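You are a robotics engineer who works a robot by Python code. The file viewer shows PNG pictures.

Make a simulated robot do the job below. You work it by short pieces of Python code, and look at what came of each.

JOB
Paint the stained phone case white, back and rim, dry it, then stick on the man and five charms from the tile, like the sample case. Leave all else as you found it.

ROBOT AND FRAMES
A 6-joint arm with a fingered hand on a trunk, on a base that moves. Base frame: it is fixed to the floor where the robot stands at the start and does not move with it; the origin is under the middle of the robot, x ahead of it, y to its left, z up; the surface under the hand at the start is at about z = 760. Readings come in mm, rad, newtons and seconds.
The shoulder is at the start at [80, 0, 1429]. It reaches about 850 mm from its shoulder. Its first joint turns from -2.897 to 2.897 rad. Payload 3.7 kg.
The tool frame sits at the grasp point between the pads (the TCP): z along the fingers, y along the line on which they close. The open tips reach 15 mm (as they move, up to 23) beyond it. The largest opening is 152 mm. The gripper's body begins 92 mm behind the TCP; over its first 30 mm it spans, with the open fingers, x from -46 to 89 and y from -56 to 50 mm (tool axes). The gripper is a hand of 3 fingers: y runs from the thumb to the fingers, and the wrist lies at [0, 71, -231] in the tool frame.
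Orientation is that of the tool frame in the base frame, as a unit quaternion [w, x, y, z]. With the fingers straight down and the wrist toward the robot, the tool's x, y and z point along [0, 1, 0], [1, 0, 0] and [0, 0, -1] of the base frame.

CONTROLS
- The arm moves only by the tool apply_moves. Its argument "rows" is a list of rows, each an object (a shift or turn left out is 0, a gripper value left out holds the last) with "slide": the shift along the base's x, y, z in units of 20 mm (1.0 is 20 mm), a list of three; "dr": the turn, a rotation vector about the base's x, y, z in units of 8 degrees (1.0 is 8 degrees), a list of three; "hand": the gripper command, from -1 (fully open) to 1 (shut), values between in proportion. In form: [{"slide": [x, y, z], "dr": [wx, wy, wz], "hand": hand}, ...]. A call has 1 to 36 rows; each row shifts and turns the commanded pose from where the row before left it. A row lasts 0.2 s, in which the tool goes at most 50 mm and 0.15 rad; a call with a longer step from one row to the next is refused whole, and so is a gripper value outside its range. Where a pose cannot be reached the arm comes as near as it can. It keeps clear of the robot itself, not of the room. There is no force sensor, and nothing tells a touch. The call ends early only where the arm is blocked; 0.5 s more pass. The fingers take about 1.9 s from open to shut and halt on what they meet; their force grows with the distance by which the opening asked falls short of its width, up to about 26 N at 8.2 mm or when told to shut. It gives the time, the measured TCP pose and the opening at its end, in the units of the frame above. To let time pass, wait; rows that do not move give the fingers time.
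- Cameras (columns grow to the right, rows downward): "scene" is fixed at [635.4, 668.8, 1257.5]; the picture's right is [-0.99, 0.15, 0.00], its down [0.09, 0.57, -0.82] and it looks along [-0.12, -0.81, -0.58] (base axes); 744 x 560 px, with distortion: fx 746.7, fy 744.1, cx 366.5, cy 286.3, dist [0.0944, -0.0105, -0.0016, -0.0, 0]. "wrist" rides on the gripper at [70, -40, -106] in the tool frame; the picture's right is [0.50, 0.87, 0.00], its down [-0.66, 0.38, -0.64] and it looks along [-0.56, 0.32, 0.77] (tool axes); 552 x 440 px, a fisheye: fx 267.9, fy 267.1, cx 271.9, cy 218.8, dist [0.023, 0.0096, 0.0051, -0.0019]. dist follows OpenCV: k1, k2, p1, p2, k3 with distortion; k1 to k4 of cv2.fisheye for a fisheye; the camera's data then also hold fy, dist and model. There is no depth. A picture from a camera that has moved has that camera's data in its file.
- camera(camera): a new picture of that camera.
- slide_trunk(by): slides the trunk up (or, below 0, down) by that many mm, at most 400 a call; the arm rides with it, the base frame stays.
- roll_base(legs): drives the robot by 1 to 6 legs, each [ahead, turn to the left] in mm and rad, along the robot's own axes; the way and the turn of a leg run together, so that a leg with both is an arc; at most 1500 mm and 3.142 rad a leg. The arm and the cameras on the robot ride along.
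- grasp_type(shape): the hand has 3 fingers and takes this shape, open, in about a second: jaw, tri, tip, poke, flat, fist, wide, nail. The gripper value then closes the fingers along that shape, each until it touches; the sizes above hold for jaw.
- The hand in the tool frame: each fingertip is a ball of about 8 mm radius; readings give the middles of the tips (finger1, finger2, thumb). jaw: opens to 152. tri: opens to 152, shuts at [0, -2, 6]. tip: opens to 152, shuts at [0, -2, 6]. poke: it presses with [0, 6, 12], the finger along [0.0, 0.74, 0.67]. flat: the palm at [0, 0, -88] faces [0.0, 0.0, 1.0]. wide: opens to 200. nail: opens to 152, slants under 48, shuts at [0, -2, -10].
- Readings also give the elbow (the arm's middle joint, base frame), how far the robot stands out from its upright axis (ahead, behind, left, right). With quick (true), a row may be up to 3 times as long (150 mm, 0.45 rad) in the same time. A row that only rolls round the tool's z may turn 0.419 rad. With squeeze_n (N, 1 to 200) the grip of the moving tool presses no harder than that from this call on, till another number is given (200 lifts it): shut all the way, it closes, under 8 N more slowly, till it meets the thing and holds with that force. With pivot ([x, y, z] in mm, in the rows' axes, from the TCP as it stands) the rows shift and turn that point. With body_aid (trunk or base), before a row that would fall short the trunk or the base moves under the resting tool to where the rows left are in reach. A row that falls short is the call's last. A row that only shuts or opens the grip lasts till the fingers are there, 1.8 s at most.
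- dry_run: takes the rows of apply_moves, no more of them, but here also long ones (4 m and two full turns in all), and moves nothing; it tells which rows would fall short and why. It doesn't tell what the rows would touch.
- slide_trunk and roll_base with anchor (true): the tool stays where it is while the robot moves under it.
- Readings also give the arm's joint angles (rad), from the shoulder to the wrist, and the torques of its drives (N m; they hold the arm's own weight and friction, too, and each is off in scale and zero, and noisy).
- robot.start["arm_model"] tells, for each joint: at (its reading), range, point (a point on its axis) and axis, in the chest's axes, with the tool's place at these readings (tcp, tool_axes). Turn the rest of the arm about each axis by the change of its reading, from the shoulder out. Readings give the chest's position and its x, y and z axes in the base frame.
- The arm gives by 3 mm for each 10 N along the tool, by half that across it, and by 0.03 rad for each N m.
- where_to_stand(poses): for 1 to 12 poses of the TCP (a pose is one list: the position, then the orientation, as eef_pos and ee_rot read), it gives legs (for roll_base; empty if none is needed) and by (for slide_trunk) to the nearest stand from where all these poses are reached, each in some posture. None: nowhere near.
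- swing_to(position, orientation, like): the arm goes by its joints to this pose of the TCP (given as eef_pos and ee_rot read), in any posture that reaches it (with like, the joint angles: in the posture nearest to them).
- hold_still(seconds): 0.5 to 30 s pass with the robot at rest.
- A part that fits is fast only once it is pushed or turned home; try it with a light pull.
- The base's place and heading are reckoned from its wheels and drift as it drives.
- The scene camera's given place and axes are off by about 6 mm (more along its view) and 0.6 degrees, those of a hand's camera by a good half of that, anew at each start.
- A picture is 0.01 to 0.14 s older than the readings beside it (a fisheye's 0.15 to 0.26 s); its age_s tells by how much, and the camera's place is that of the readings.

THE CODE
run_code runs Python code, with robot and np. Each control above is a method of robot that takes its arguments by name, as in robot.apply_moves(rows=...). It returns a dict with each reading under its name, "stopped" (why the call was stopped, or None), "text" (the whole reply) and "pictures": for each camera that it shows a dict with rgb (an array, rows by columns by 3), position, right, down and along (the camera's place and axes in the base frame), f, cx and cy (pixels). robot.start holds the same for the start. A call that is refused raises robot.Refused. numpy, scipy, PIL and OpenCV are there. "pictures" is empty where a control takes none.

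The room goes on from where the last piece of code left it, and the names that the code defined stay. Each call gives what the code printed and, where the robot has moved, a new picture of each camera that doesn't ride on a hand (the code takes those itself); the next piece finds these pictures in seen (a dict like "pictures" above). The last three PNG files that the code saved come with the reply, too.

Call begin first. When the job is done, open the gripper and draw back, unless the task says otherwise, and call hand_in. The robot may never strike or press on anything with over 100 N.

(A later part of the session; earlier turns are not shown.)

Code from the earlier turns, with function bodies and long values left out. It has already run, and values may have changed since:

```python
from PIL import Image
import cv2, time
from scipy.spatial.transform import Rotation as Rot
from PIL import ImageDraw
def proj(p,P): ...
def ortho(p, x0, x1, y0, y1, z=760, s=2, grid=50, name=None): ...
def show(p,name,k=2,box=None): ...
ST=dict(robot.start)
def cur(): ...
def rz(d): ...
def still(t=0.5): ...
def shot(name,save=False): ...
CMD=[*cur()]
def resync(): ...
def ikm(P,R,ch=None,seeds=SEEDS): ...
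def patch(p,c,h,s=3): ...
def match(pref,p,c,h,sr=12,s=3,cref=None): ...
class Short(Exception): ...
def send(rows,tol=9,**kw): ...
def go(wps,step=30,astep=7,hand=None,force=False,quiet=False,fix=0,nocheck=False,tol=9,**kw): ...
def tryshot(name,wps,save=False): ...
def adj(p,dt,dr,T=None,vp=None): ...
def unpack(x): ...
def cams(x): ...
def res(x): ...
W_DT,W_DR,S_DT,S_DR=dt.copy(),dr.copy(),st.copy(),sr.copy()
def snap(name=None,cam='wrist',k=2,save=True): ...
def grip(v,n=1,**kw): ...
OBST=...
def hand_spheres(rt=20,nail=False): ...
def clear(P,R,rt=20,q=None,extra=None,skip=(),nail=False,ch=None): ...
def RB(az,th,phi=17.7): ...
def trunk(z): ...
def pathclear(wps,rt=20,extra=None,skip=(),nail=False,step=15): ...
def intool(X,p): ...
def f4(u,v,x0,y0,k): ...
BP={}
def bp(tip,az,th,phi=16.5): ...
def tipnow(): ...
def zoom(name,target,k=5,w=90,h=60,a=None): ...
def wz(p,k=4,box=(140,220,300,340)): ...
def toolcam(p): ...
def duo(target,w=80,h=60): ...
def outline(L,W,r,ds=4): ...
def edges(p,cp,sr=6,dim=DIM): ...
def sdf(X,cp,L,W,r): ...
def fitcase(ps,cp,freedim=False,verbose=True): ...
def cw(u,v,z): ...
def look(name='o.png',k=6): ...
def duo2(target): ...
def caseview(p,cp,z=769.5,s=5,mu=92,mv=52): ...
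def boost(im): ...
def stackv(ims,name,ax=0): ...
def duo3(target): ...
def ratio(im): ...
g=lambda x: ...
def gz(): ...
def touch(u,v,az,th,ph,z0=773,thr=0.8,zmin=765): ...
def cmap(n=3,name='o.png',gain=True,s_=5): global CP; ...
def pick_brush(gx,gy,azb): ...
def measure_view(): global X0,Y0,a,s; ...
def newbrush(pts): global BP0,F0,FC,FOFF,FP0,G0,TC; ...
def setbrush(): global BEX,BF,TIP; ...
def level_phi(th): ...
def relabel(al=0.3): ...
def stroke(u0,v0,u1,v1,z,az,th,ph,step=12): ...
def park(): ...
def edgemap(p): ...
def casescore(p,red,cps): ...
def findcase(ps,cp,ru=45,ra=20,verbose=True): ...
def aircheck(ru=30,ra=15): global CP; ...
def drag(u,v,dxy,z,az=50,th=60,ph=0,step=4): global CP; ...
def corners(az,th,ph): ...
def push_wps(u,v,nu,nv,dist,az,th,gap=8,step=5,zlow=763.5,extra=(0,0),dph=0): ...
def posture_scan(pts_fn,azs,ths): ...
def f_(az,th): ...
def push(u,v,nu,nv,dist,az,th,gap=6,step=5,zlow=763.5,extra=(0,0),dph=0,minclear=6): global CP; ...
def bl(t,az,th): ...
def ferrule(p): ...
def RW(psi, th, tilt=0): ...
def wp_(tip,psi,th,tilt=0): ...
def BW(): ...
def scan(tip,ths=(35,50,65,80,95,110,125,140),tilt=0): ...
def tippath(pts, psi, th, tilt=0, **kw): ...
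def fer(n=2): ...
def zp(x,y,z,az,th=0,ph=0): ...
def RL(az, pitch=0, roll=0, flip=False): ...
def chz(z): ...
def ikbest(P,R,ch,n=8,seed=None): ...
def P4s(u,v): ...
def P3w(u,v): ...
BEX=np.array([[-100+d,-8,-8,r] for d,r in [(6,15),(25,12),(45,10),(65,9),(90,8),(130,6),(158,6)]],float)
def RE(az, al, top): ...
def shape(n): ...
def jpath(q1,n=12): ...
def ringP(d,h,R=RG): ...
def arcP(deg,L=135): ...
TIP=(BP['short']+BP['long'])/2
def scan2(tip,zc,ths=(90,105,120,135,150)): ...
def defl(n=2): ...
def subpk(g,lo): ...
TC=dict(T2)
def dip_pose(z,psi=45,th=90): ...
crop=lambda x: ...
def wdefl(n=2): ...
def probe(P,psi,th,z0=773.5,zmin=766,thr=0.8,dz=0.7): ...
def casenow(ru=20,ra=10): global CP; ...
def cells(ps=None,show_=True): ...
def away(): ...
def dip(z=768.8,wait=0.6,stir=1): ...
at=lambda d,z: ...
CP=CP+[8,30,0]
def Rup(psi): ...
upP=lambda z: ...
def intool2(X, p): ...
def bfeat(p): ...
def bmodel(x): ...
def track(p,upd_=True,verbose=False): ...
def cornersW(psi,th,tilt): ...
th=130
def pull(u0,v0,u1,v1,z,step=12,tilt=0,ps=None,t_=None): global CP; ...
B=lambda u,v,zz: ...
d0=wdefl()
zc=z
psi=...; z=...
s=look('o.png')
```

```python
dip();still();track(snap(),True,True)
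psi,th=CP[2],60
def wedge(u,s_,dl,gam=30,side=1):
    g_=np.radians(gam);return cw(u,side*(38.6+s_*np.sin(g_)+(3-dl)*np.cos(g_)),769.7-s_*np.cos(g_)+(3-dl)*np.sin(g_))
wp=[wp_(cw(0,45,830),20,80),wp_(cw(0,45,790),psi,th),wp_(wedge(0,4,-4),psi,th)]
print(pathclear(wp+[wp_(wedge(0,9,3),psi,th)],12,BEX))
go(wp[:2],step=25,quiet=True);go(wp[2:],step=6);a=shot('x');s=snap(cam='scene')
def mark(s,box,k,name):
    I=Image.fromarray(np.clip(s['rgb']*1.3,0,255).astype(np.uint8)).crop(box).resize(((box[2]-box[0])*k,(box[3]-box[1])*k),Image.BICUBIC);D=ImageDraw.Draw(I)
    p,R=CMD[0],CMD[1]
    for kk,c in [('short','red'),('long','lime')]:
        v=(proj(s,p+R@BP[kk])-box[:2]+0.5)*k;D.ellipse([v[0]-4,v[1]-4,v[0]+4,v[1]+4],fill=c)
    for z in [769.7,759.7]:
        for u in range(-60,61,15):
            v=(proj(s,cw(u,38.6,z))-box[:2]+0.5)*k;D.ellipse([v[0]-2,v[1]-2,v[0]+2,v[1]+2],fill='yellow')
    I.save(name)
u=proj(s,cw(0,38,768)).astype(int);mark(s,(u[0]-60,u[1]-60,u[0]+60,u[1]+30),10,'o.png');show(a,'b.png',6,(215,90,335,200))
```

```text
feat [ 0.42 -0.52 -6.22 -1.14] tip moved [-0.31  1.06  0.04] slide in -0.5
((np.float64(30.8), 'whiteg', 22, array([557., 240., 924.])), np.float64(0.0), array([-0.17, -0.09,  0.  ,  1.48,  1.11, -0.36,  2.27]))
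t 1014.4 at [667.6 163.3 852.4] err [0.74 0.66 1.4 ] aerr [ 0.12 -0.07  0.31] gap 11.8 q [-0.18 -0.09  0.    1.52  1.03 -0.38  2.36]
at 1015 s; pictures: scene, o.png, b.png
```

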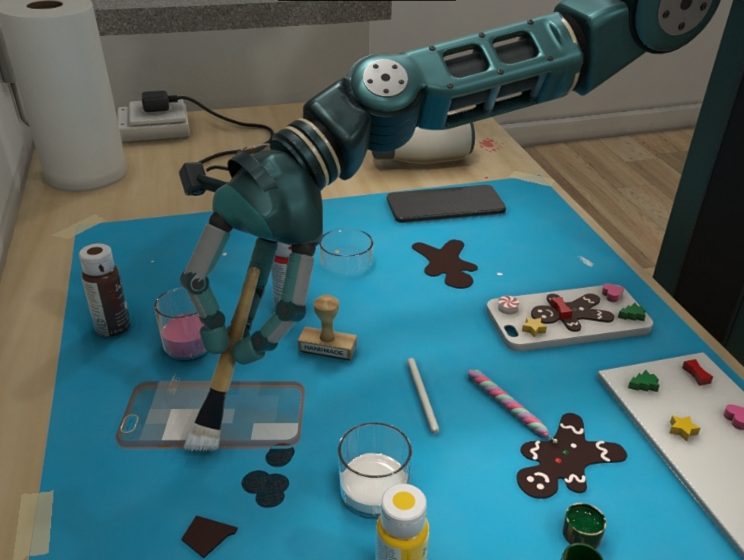

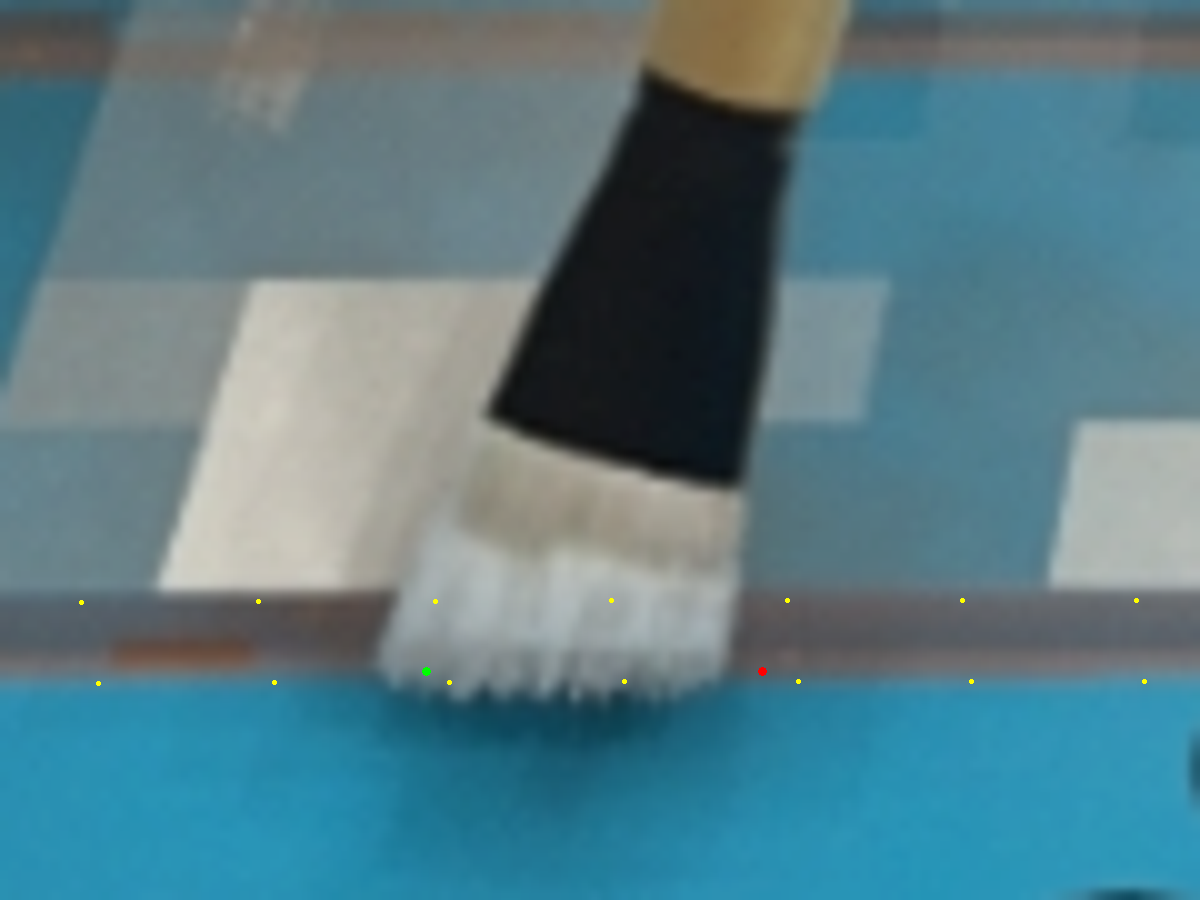

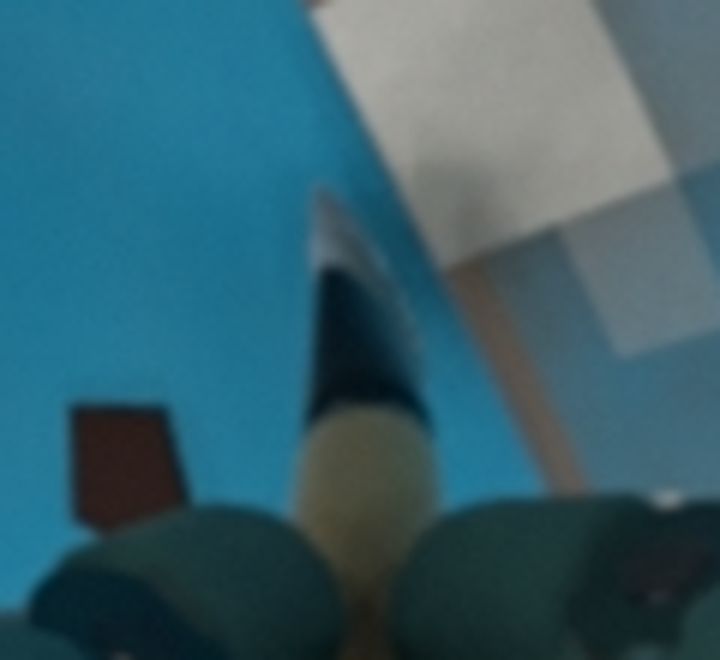

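```python
def rimprof(side=1,n=3,verbose=True):
    ps=[snap(cam='scene') for i in range(n)];out=[]
    for u0 in np.arange(-66.5,67,9.5):
        X=np.array([cw(u0+du,side*38.6,z) for du in [-2,0,2] for z in [763.5,765,766.5]]);v=0
        for p in ps:
            px=np.array([proj(p,x) for x in X]).astype(np.float32);v=v+cv2.remap(p['rgb'].astype(np.float32),px[None,:,0],px[None,:,1],cv2.INTER_LINEAR)[0].mean(0)/n
        out.append(v)
    out=np.array(out)
    if verbose: print('u',np.arange(-66.5,67,9.5));print('R',np.round(out[:,0]));print('G',np.round(out[:,1]))
    return out
d0=wdefl()
W_=lambda s_,dl:wp_(wedge(-3,s_,dl),psi,th)
go([(*W_(2.5,-1),6),(*W_(4,1),3),(*W_(8,3),3)],quiet=True);still();print(wdefl()-d0,casenow(8,5),tipnow())
a=snap();show(a,'b.png',6,(215,90,335,200))
go([(*W_(7,-4),8),(*W_(2.5,-3),8)],quiet=True)
for k in range(7):
    go([(*W_(2.5,-1),6),(*W_(4,1),3),(*W_(8,3),3),(*W_(7,-4),8),(*W_(2.5,-3),8)],quiet=True);print(casenow(8,5))
go([W_(0,-20)],step=10,quiet=True);away();M1=cells();rimprof();s=look('o.png')
```

```text
[ 1.29 -3.09  2.28] [-0.15 -3.   -0.54] [695.42 202.19 764.75]
[-0.12 -2.36  0.71]
[-0.22 -2.56 -0.04]
[-0.07 -0.92 -0.1 ]
[-0.25 -2.13  0.45]
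[-0.29 -2.46 -0.33]
[-0.1  -1.67 -0.13]
[-0.06 -0.69  0.24]
   v:  27    9   -9  -27
 66.5   57   50   47   87
 47.5   81   93   84   95
 28.5  102  101   80   93
  9.5  102  102   82   91
 -9.5   69   84   55   67
-28.5   59   62   54   75
-47.5   94   65   55   69
-66.5   96   55   46   69
u [-66.5 -57.  -47.5 -38.  -28.5 -19.   -9.5   0.    9.5  19.   28.5  38.   47.5  57.   66.5]
R [79. 78. 76. 73. 71. 69. 67. 66. 66. 66. 66. 70. 65. 65. 64.]
G [89. 89. 87. 85. 80. 77. 75. 72. 68. 67. 66. 63. 72. 72. 71.]
at 1034 s; pictures: scene, b.png, o.png
```

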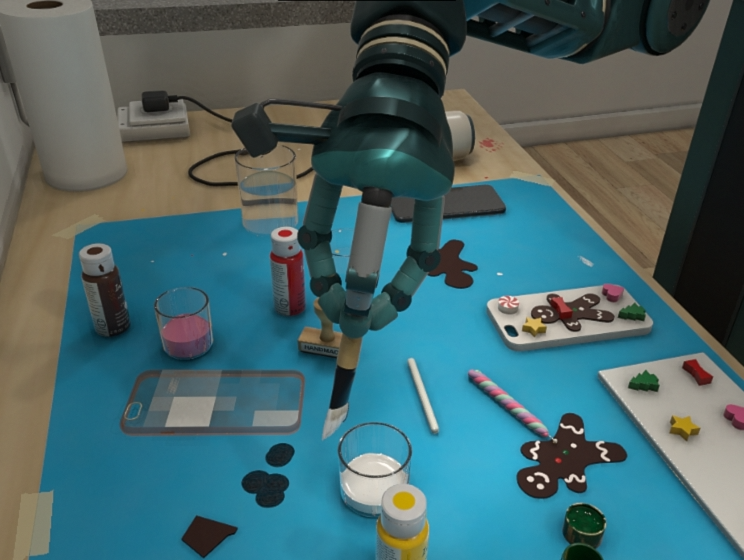

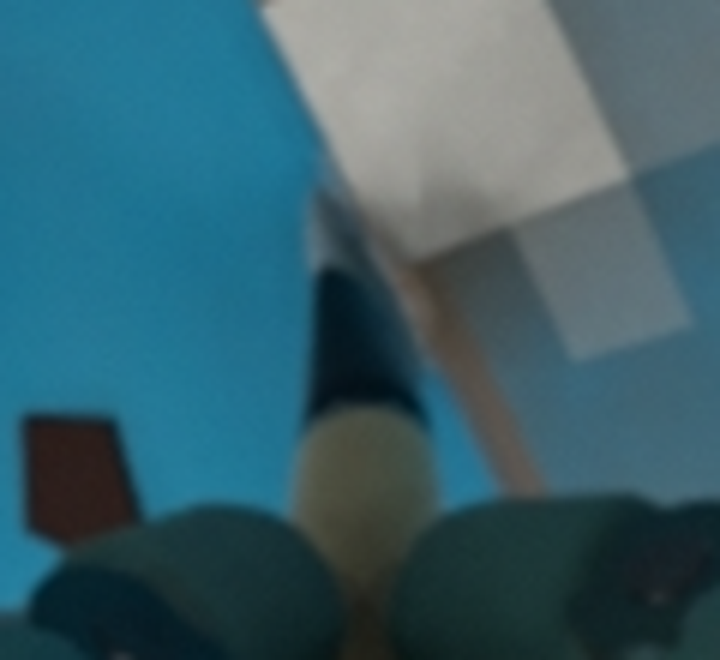

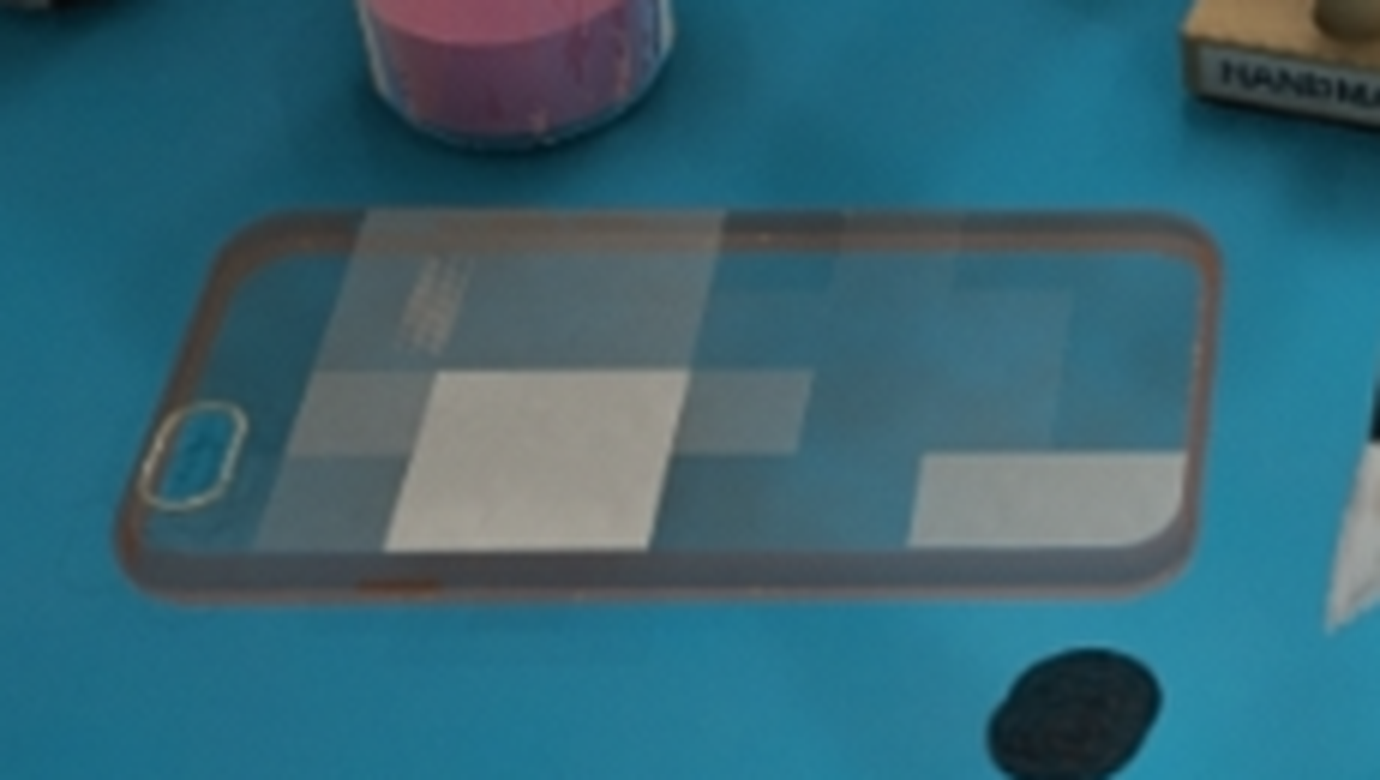

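```python
def incase(X): return rz(-CP[2])[:2,:2]@(np.asarray(X[:2],float)-CP[:2])
def glasspos(s=None):
    s=s or snap(cam='scene');im=s['rgb'].astype(np.float32)[300:375,140:230]
    m=np.clip((im[...,0]-im[...,1]-15)/15,0,1)*(im[...,2]>im[...,1]);yy,xx=np.mgrid[:75,:90]
    return np.array([(m*xx).sum(),(m*yy).sum()])/m.sum()
G0=glasspos(robot.start['pictures']['scene']);print(G0,glasspos()-G0,incase([721,58]))
dip()
psi,th=CP[2],65
W_=lambda u,s_,dl:wp_(wedge(u-3.5,s_,dl,25),psi,th)
wp=[wp_(cw(0,45,830),20,80),wp_(cw(0,48,790),psi,th),W_(3,5,-5)]
print(pathclear(wp+[W_(3,5,16),W_(42,5,16)],12,BEX))
go(wp[:2],step=25,quiet=True);go(wp[2:],step=6,quiet=True)
P,R=W_(3,5,0);n=rz(CP[2])@np.array([0,-1.,0])
go([(P+n*14,R),(P+n*8,R),(P+n*8+[0,0,12],R)],step=4,quiet=True);still();CP[:2]+=n[:2]*13;print(casenow(10,6),CP,incase([721,58]))
ub=incase([721,58])[0]
for k in range(10):
    psi=CP[2];go([(*W_(ub,2.5,-3),15),(*W_(ub,2.5,-1),6),(*W_(ub,4,1.5),3),(*W_(ub,7.5,2.5),3)],quiet=True);d=wdefl(1)
    go([(*W_(ub,7,-4),8)],quiet=True);print(d-wdefl(1),casenow(8,5))
go([W_(ub,0,-20)],step=10,quiet=True);away();M1=cells();rimprof();s=look('o.png');print(glasspos()-G0)
```

```text
[44.8  37.61] [ 0.02 -6.43] [ 42.68 -80.08]
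((np.float64(25.6), 'pinkg', 10, array([702., 131., 845.])), np.float64(0.0), array([-0.1 ,  0.01,  0.  ,  1.43,  0.96, -0.45,  2.33]))
[ 0.44  2.64 -0.58] [688.7  133.1   -8.73] [ 43.33 -69.33]
[0.13 0.6  0.29] [-0.34 -1.66 -0.65]
[0.09 0.18 0.06] [-0.4  -1.89 -0.64]
[0.2  0.5  0.04] [-0.24 -0.84 -0.43]
[0.21 0.35 0.42] [-0.01 -0.25 -0.16]
[0.09 0.88 0.23] [-0.14 -0.78 -0.15]
[0.3  0.09 0.14] [ 0.01 -0.03 -0.04]
[0.16 0.52 0.39] [-0.01 -0.25 -0.19]
[-0.06  0.42  0.03] [-0.07 -0.36 -0.07]
[0.23 0.3  0.52] [-0.08 -0.33 -0.15]
[0.11 0.13 0.19] [-0.08 -0.45 -0.33]
   v:  27    9   -9  -27
 66.5   58   54   48   92
 47.5   81   94   86   97
 28.5  102  102   79   95
  9.5  102  102   83   92
 -9.5   69   83   56   79
-28.5   61   63   55   80
-47.5   94   65   55   74
-66.5   96   56   46   74
u [-66.5 -57.  -47.5 -38.  -28.5 -19.   -9.5   0.    9.5  19.   28.5  38.   47.5  57.   66.5]
R [76. 76. 73. 72. 70. 67. 66. 64. 64. 62. 63. 67. 62. 62. 62.]
G [87. 87. 85. 84. 81. 75. 72. 66. 61. 60. 59. 57. 65. 65. 66.]
[ 0.08 -6.33]
at 1074 s; pictures: scene, o.png
```

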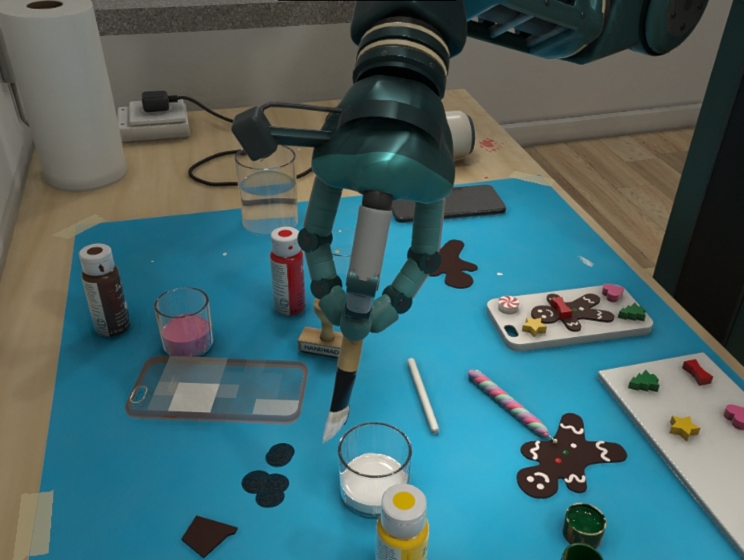

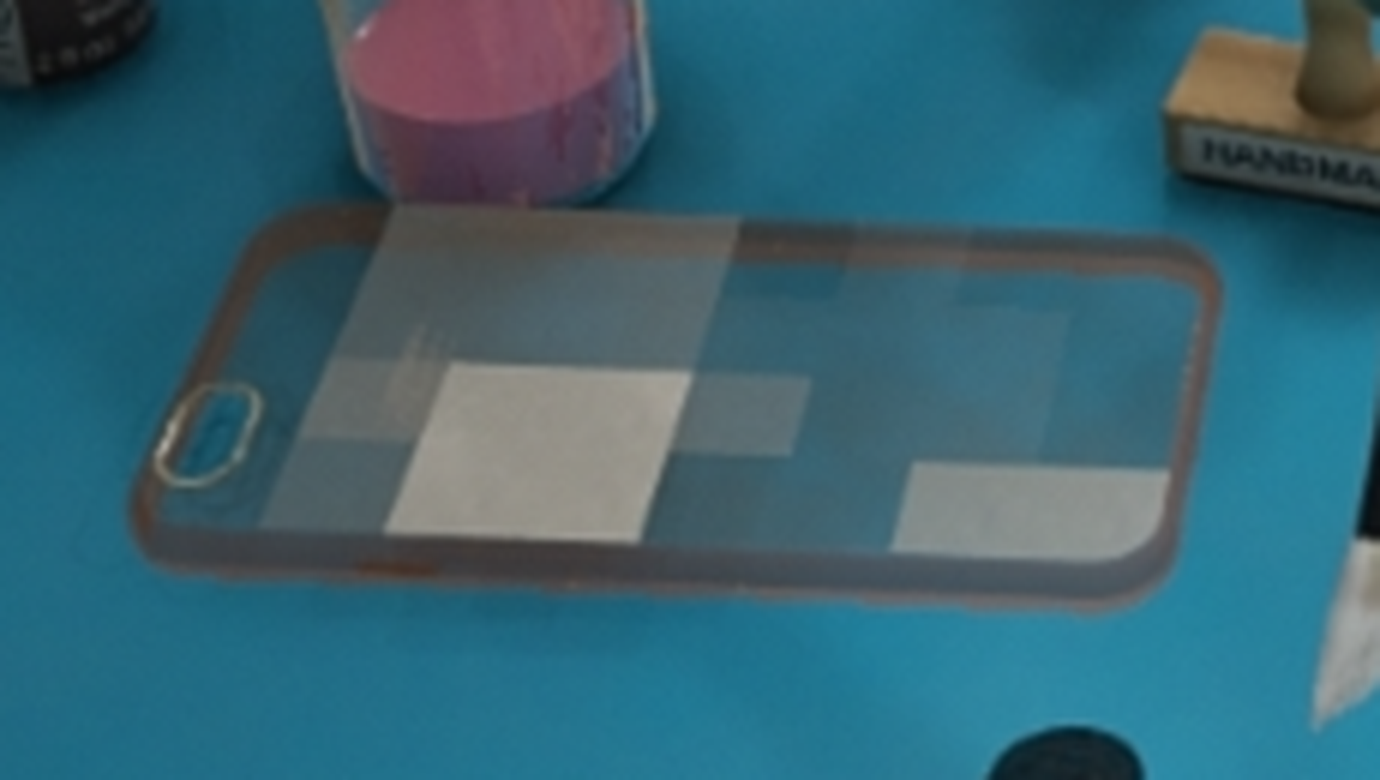

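```python
s=snap(cam='scene');print(CP)
s0=adj(dict(robot.start['pictures']['scene']),S_DT,S_DR)
ortho(s,660,790,-10,130,815,6,20,'o.png');ortho(s0,660,790,-10,130,815,6,20,'b.png')
stackv([np.array(Image.open('b.png')),np.array(Image.open('o.png'))],'c.png',1)
import os;os.remove('o.png');os.remove('b.png')
```

```text
[687.32 126.28 -11.53]
at 1074 s; pictures: c.png
```

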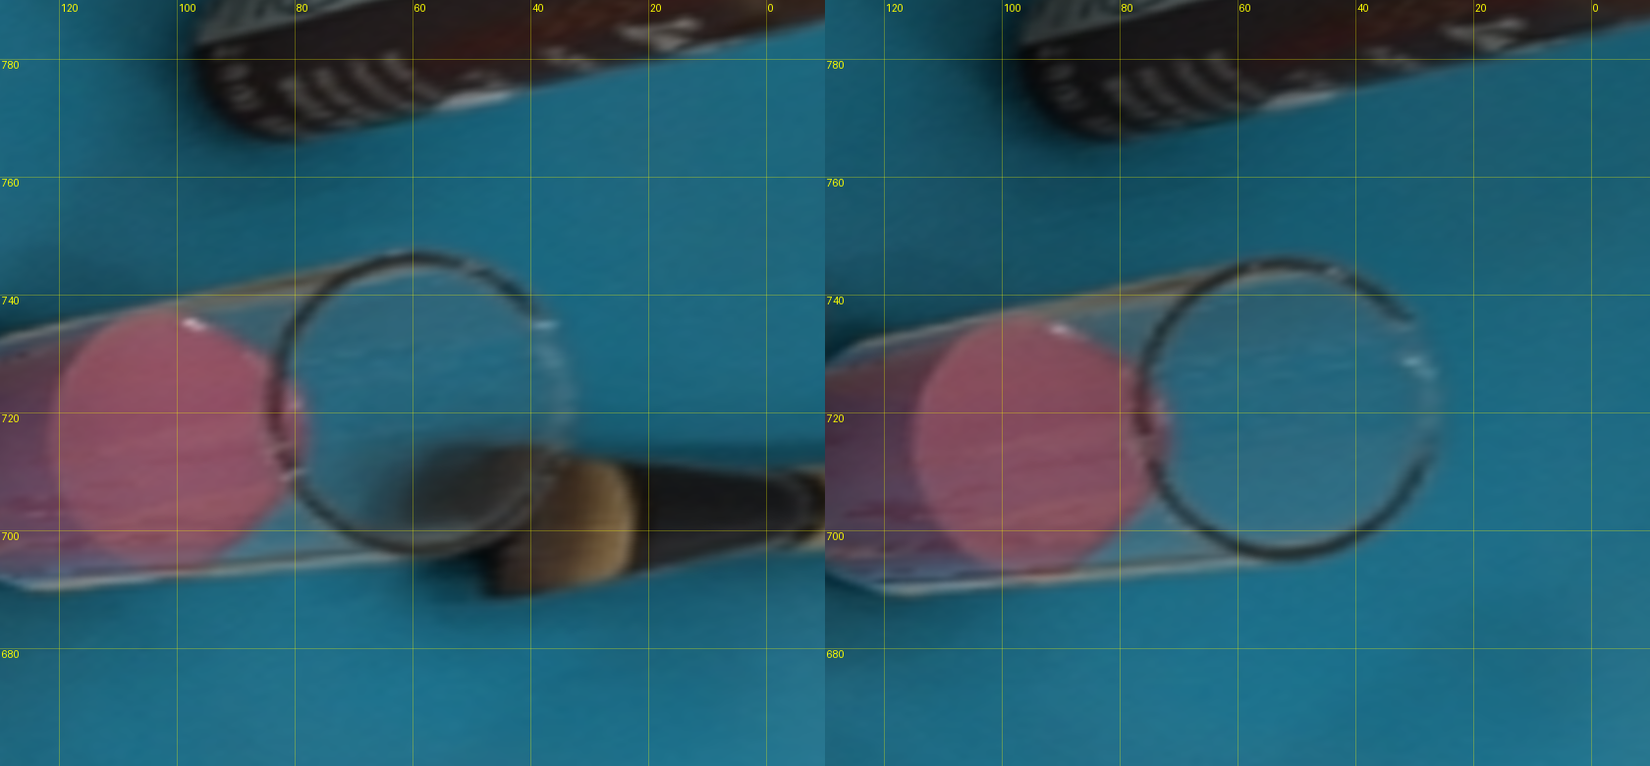

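```python
OBST['pinkg']=(720.6,52,27,816);G1=glasspos()
dip()
psi,th=CP[2],65
ub=incase([720.6,52])[0];print(ub)
wp=[wp_(cw(ub,45,830),20,80),wp_(cw(ub,48,790),psi,th),W_(ub,3,-5)]
go(wp[:2],step=25,quiet=True);go(wp[2:],step=6,quiet=True)
for k in range(10):
    dl=min(3.5+0.5*k,5)
    psi=CP[2];go([(*W_(ub,1.5,-3),15),(*W_(ub,1.5,0),6),(*W_(ub,2.5,dl-0.5),3),(*W_(ub,7,dl),3)],quiet=True);d=wdefl(1);zt=tipnow()[2]
    go([(*W_(ub,6,-4),8)],quiet=True);print(dl,round(zt,1),d-wdefl(1),casenow(8,5),glasspos()-G1)
go([W_(ub,0,-20)],step=10,quiet=True);away();M1=cells();rimprof();s=look('o.png');print(glasspos()-G1)
```

```text
47.45909740907634
3.5 766.7 [0.09 0.25 0.17] [0.04 0.12 0.23] [ 1.85 12.88]
4.0 766.1 [-0.08  0.27 -0.07] [-0.05 -0.35 -0.29] [ 1.89 12.25]
4.5 765.1 [0.56 0.83 0.77] [-0.37 -1.06 -0.59] [ 2.26 12.2 ]
5.0 765.9 [0.58 1.68 0.98] [ 0.1  -0.39 -0.1 ] [ 0.28 11.21]
5 766.2 [0.67 1.75 1.06] [0.02 0.   0.06] [ 2.69 11.44]
5 766.1 [0.61 1.46 1.07] [ 0.02 -0.04 -0.06] [ 2.9  11.72]
5 766.2 [0.76 1.21 1.1 ] [ 0.03 -0.01  0.05] [ 1.59 10.65]
5 765.7 [0.44 1.14 0.8 ] [ 0.04 -0.06 -0.13] [ 2.56 11.72]
5 767.2 [0.35 1.59 0.88] [ 0.03 -0.02  0.01] [ 2.73 11.59]
5 765.8 [0.69 1.72 1.07] [0.02 0.07 0.11] [1.54 9.72]
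   v:  27    9   -9  -27
 66.5   58   53   48   91
 47.5   93   95   86   97
 28.5  102  101   80   95
  9.5  102  102   82   93
 -9.5   69   84   57   74
-28.5   61   63   56   83
-47.5   93   64   55   74
-66.5   95   56   45   73
u [-66.5 -57.  -47.5 -38.  -28.5 -19.   -9.5   0.    9.5  19.   28.5  38.   47.5  57.   66.5]
R [76. 75. 72. 70. 69. 70. 66. 64. 64. 63. 64. 69. 63. 62. 62.]
G [86. 86. 85. 83. 81. 77. 71. 66. 61. 60. 61. 58. 66. 65. 66.]
[-0.02 -0.35]
at 1116 s; pictures: scene, o.png
```

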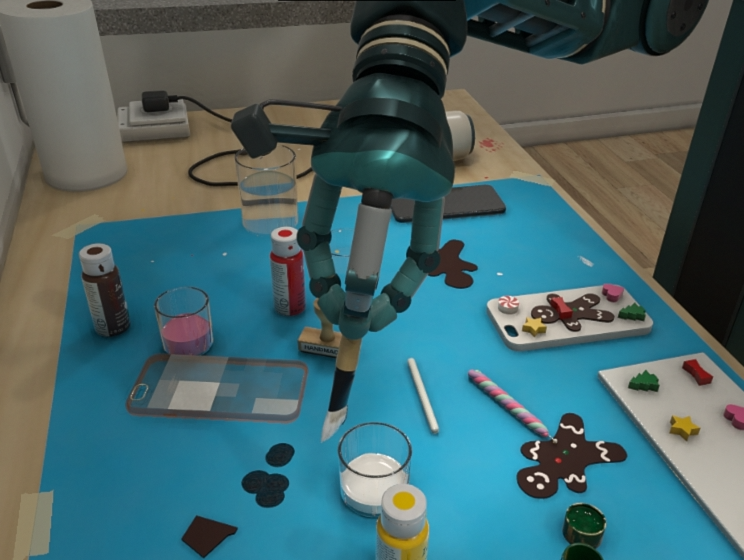

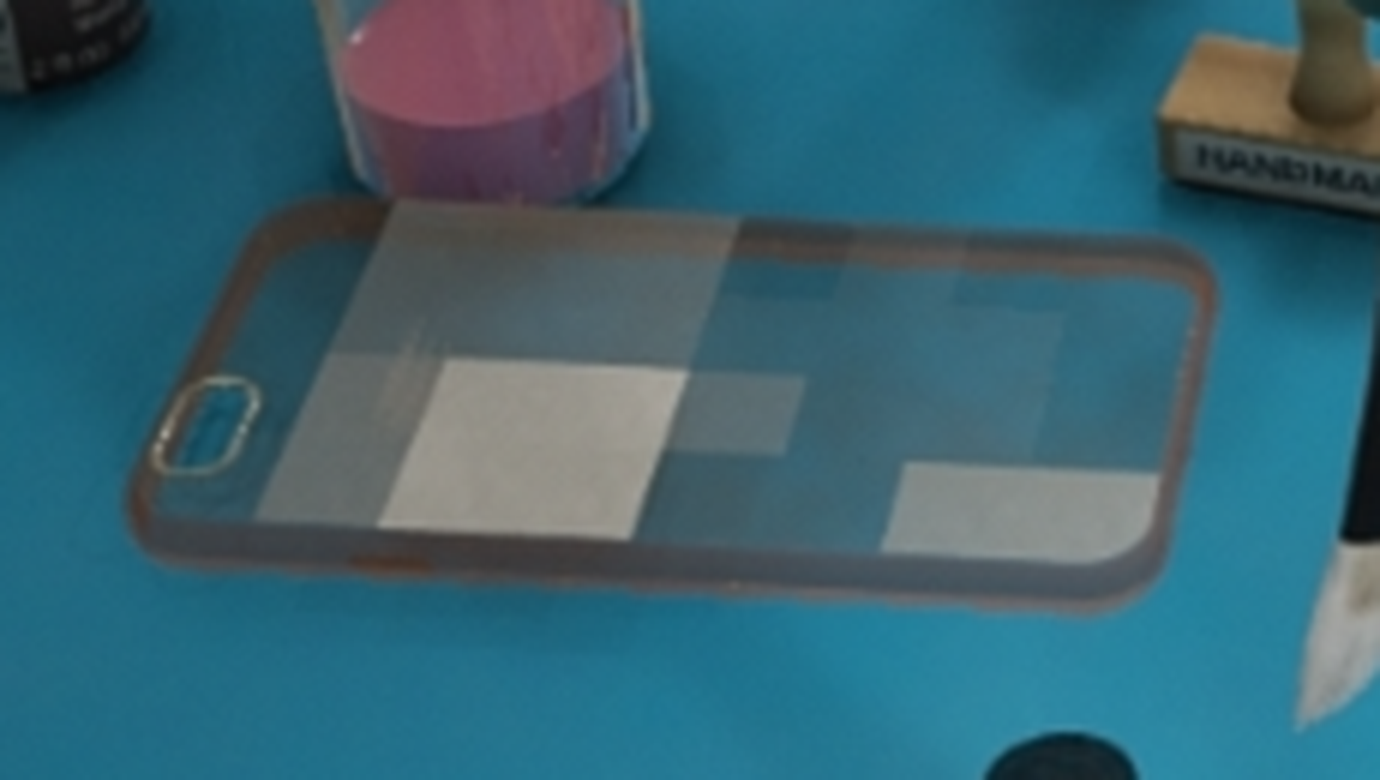

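```python
dip();still();track(snap(),True,True)
psi,th=CP[2]+35,105
cs,ax=cornersW(psi,th,0);print(cs,ax)
ub=incase([720.6,52])[0]
def cor(u,dl,z): return wp_(cw(u,38.6+3-dl,z)-cs[0],psi,th)
wp=[cor(ub,-8,830),cor(ub,-8,780),cor(ub,-6,765)]
print(pathclear(wp+[cor(ub,5,763)],12,BEX))
go(wp[:2],step=25,quiet=True);go(wp[2:],step=5,quiet=True);still();d0=wdefl()
for dl in [-3,-1,0.5,2,3.5,5,6.5]:
    go([cor(ub,dl,765)],step=3,quiet=True);still();d=wdefl()-d0;print(dl,d,casenow(6,4),tipnow())
    if d[1]>1.5: break
s=snap(cam='scene');u=proj(s,cw(ub,38,768)).astype(int);mark(s,(u[0]-60,u[1]-60,u[0]+60,u[1]+30),10,'o.png');show(snap(),'b.png',6,(215,90,335,200))
```

```text
feat [-0.82 -1.35 -6.7  -2.93] tip moved [-0.4  -1.41  0.89] slide in -1.4
[[-13.08  -5.48  -0.  ]
 [ 13.08   5.48  -0.  ]] [-0.34  0.13  0.93]
((np.float64(30.0), 'whiteg', 22, array([572., 236., 923.])), np.float64(0.0), array([-0.39,  0.19,  0.  ,  1.4 ,  0.27, -0.75,  2.29]))
-3 [0.04 0.24 0.11] [ 0.05 -0.18 -0.19] [757.34 163.91 769.03]
-1 [0.03 0.25 0.1 ] [-0.01  0.03  0.04] [756.64 160.51 768.63]
0.5 [0.   0.4  0.01] [0.01 0.07 0.02] [758.04 161.41 769.03]
2 [-0.04  0.33  0.01] [-0.02 -0.07 -0.07] [756.84 158.01 768.73]
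3.5 [-0.03  0.36 -0.01] [ 0.02  0.05 -0.03] [756.84 156.21 767.83]
5 [-0.06  0.31 -0.1 ] [-0.04 -0.11  0.03] [756.24 156.11 767.83]
6.5 [0.18 1.46 0.04] [ 0.04  0.06 -0.01] [757.49 153.6  768.62]
at 1135 s; pictures: scene, o.png, b.png
```

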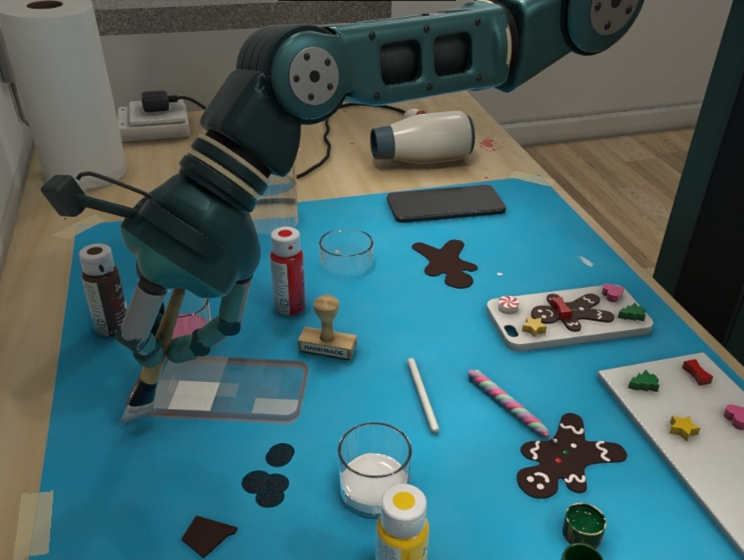

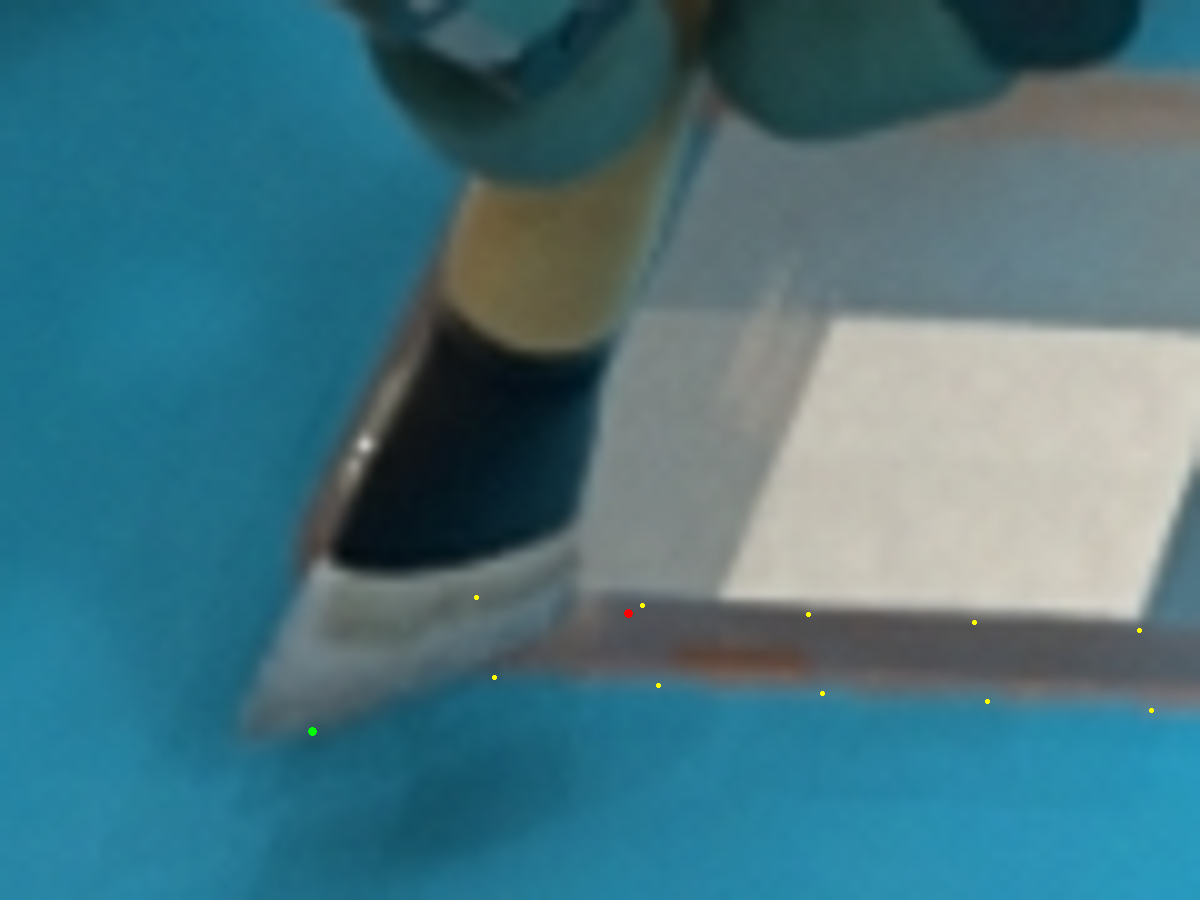

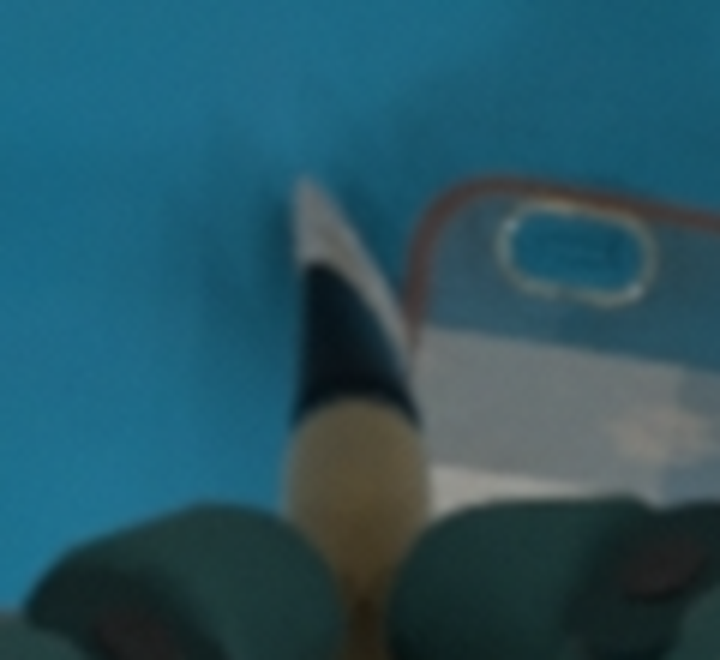

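```python
def rezero(n=6,amp=1.5):
    ds=[];rs=[]
    for k in range(n):
        send([{'slide':[0,0,amp/20*(1 if k%2==0 else -1)]}]);p,R=cur();ds.append(p-CMD[0]);rs.append(Rot.from_matrix(R@CMD[1].T).as_rotvec())
    d=np.mean(ds,0);r=np.mean(rs,0);CMD[0]=CMD[0]+d;CMD[1]=Rot.from_rotvec(r).as_matrix()@CMD[1]
    print('rezero',d,np.degrees(r),'sd',np.std(ds,0))
go([cor(ub,-3,766)],step=4,quiet=True);rezero()
go([cor(ub,-4,765)],step=3,quiet=True);still();d0=wdefl()
for dl in [0,1.5,3,4,5,6.5]:
    go([cor(ub,dl,765)],step=3,quiet=True);still();d=wdefl()-d0;print(dl,d,casenow(6,4),tipnow())
    if d[1]>1.5: break
s=snap(cam='scene');u=proj(s,cw(ub,38,768)).astype(int);mark(s,(u[0]-60,u[1]-60,u[0]+60,u[1]+30),10,'o.png');show(snap(),'b.png',6,(215,90,335,200))
```

```text
rezero [1.24 1.83 3.38] [-0.36  0.27 -0.24] sd [0.86 0.46 0.82]
0 [-0.   -0.01  0.  ] [0.03 0.01 0.01] [757.21 159.81 764.17]
1.5 [ 0.03 -0.02  0.12] [-0.04 -0.02 -0.01] [757.11 159.31 765.97]
3 [0.05 0.28 0.15] [0.01 0.02 0.05] [757.21 156.11 766.07]
4 [0.12 0.83 0.19] [ 0.03 -0.04 -0.04] [755.21 155.21 765.07]
5 [0.38 1.69 0.07] [-0.02  0.07 -0.01] [755.71 155.81 765.37]
at 1148 s; pictures: scene, o.png, b.png
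```

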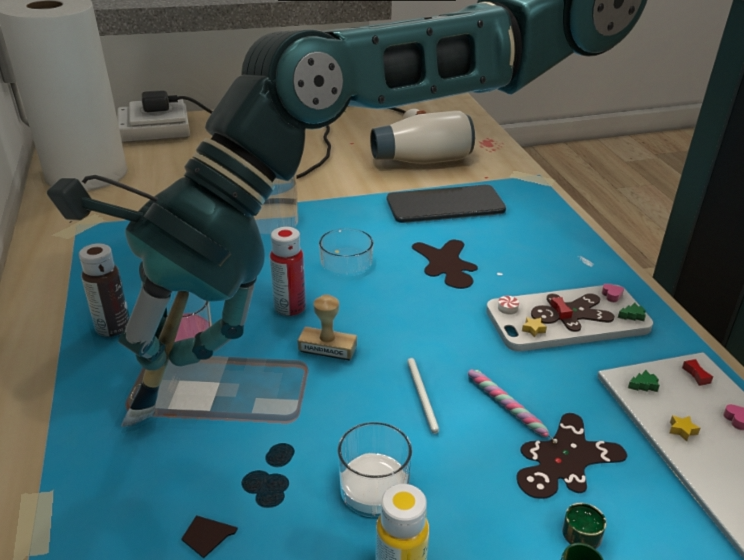

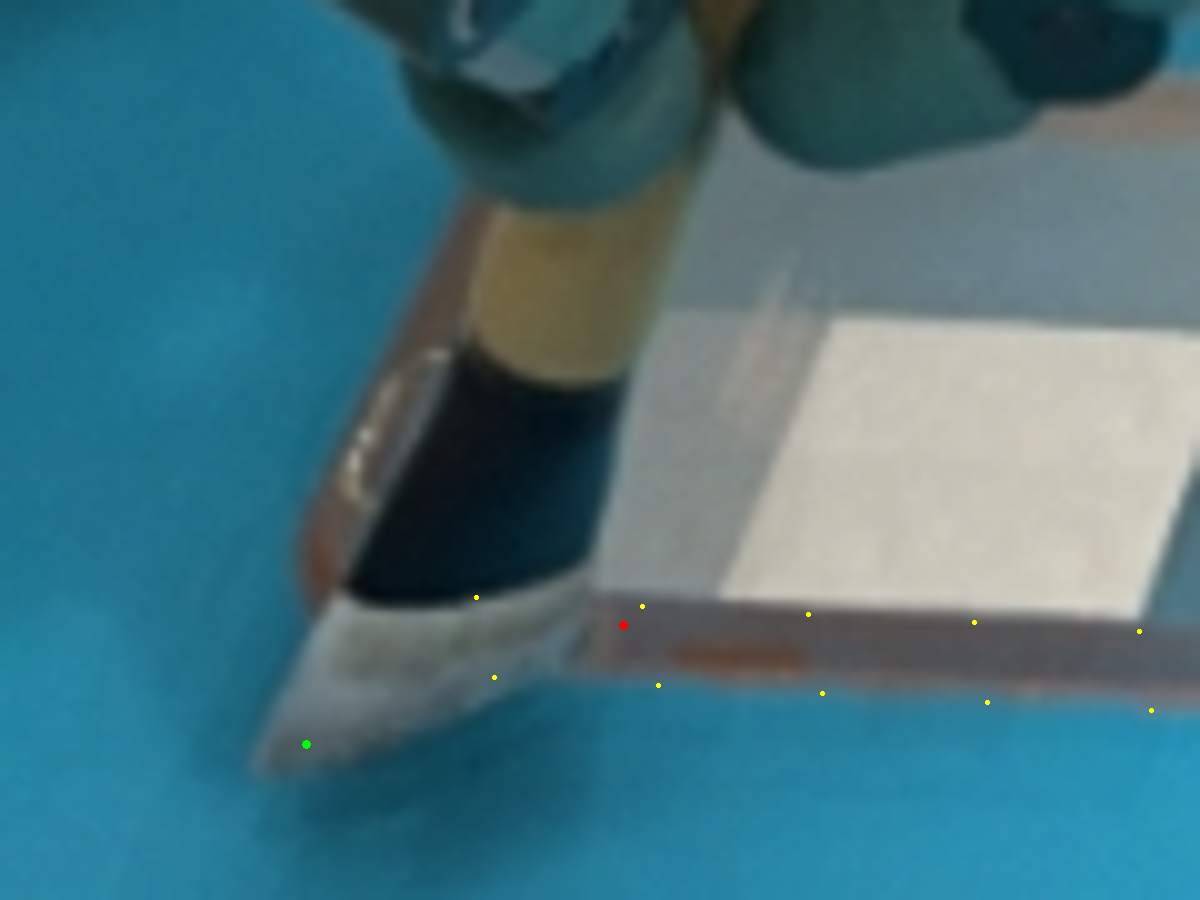

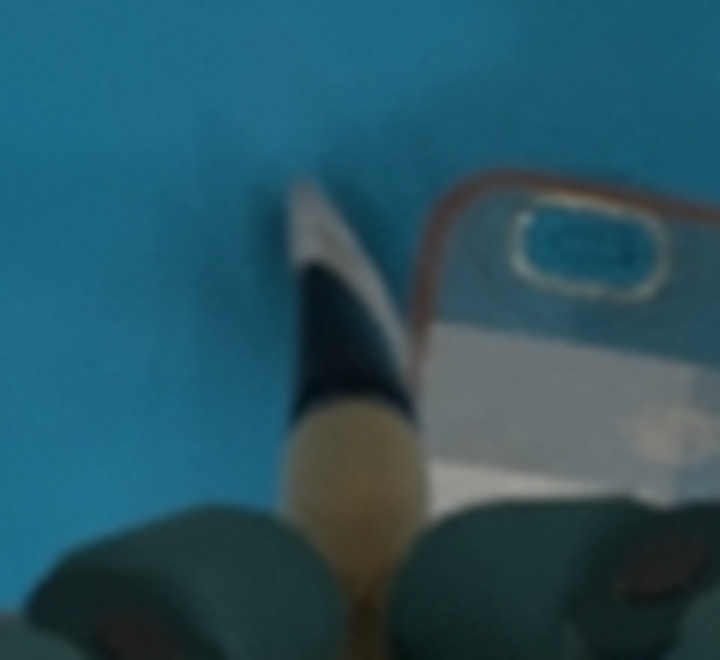

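```python
for rep in range(2):
    wp=[]
    for k in range(8): wp+=[(*cor(ub-3,5.8,767),4),(*cor(ub+2,5.8,763.3),4)]
    go(wp,quiet=True);print(wdefl()-d0,casenow(8,5))
go([cor(ub,-4,766),cor(ub,-6,790)],step=8,quiet=True);away();M1=cells();rimprof();s=look('o.png');print(glasspos()-G1)
```

```text
[0.28 0.74 0.17] [-0.75 -1.61  0.13]
[0.34 0.6  0.19] [ 0.13 -1.11 -0.65]
   v:  27    9   -9  -27
 66.5   62   53   47   96
 47.5   92   94   85   97
 28.5  102  102   80   96
  9.5  102  102   82   94
 -9.5   69   83   56   76
-28.5   62   63   55   82
-47.5   94   65   55   75
-66.5   96   57   45   76
u [-66.5 -57.  -47.5 -38.  -28.5 -19.   -9.5   0.    9.5  19.   28.5  38.   47.5  57.   66.5]
R [76. 73. 74. 72. 70. 67. 64. 64. 64. 62. 63. 66. 62. 61. 61.]
G [87. 85. 86. 84. 79. 75. 70. 66. 60. 60. 60. 56. 65. 65. 66.]
[ 1.14 -2.26]
at 1166 s; pictures: scene, o.png
```

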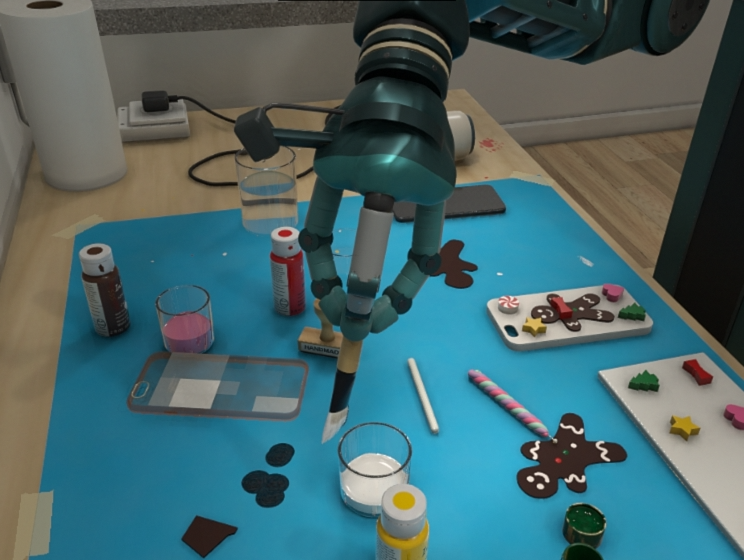

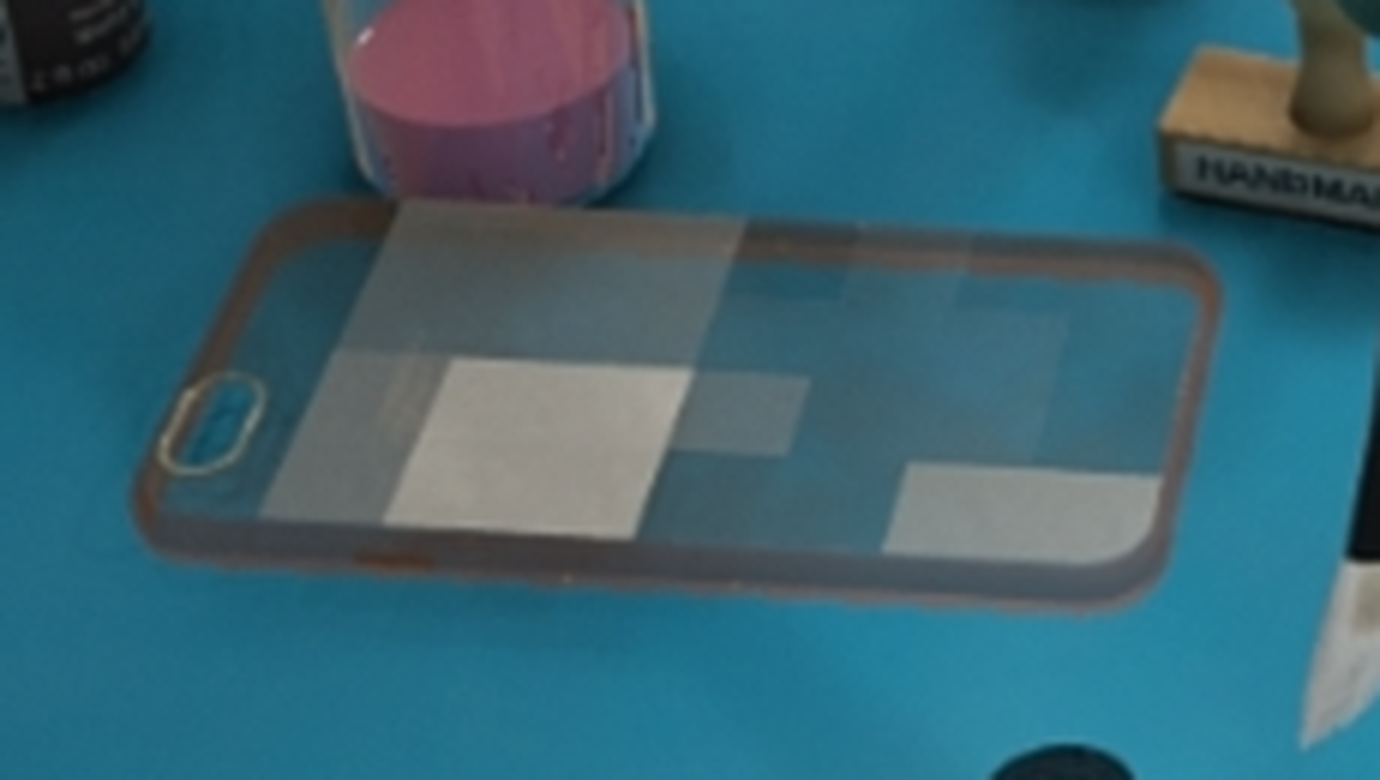

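```python
OBST['pinkg']=(719.5,49,27,816)
# refit the tuft in the hand from the scene pictures: it sits about 4 mm toward its long side
e_=(BP['long']-BP['short'])/np.linalg.norm(BP['long']-BP['short'])
go([wp_((640,230,830),15,90)],step=25,quiet=True);rezero(4)
a=shot('bm');s=snap(cam='scene');u=proj(s,tipnow()).astype(int);box=(u[0]-50,u[1]-70,u[0]+50,u[1]+20);mark(s,box,10,'o.png');show(a,'b.png',6,(215,90,335,200));print(box)
for k in ['short','long']: print(k,(proj(TC,BP[k])-[215,90]+0.5)*6)
```

```text
rezero [ 0.25 -0.52  1.19] [ 0.33 -0.12  0.3 ] sd [0.7  1.06 0.64]
(np.int64(220), np.int64(338), np.int64(320), np.int64(428))
short [409.56 386.06]
long [315.04 202.94]
at 1171 s; pictures: scene, o.png, b.png
```

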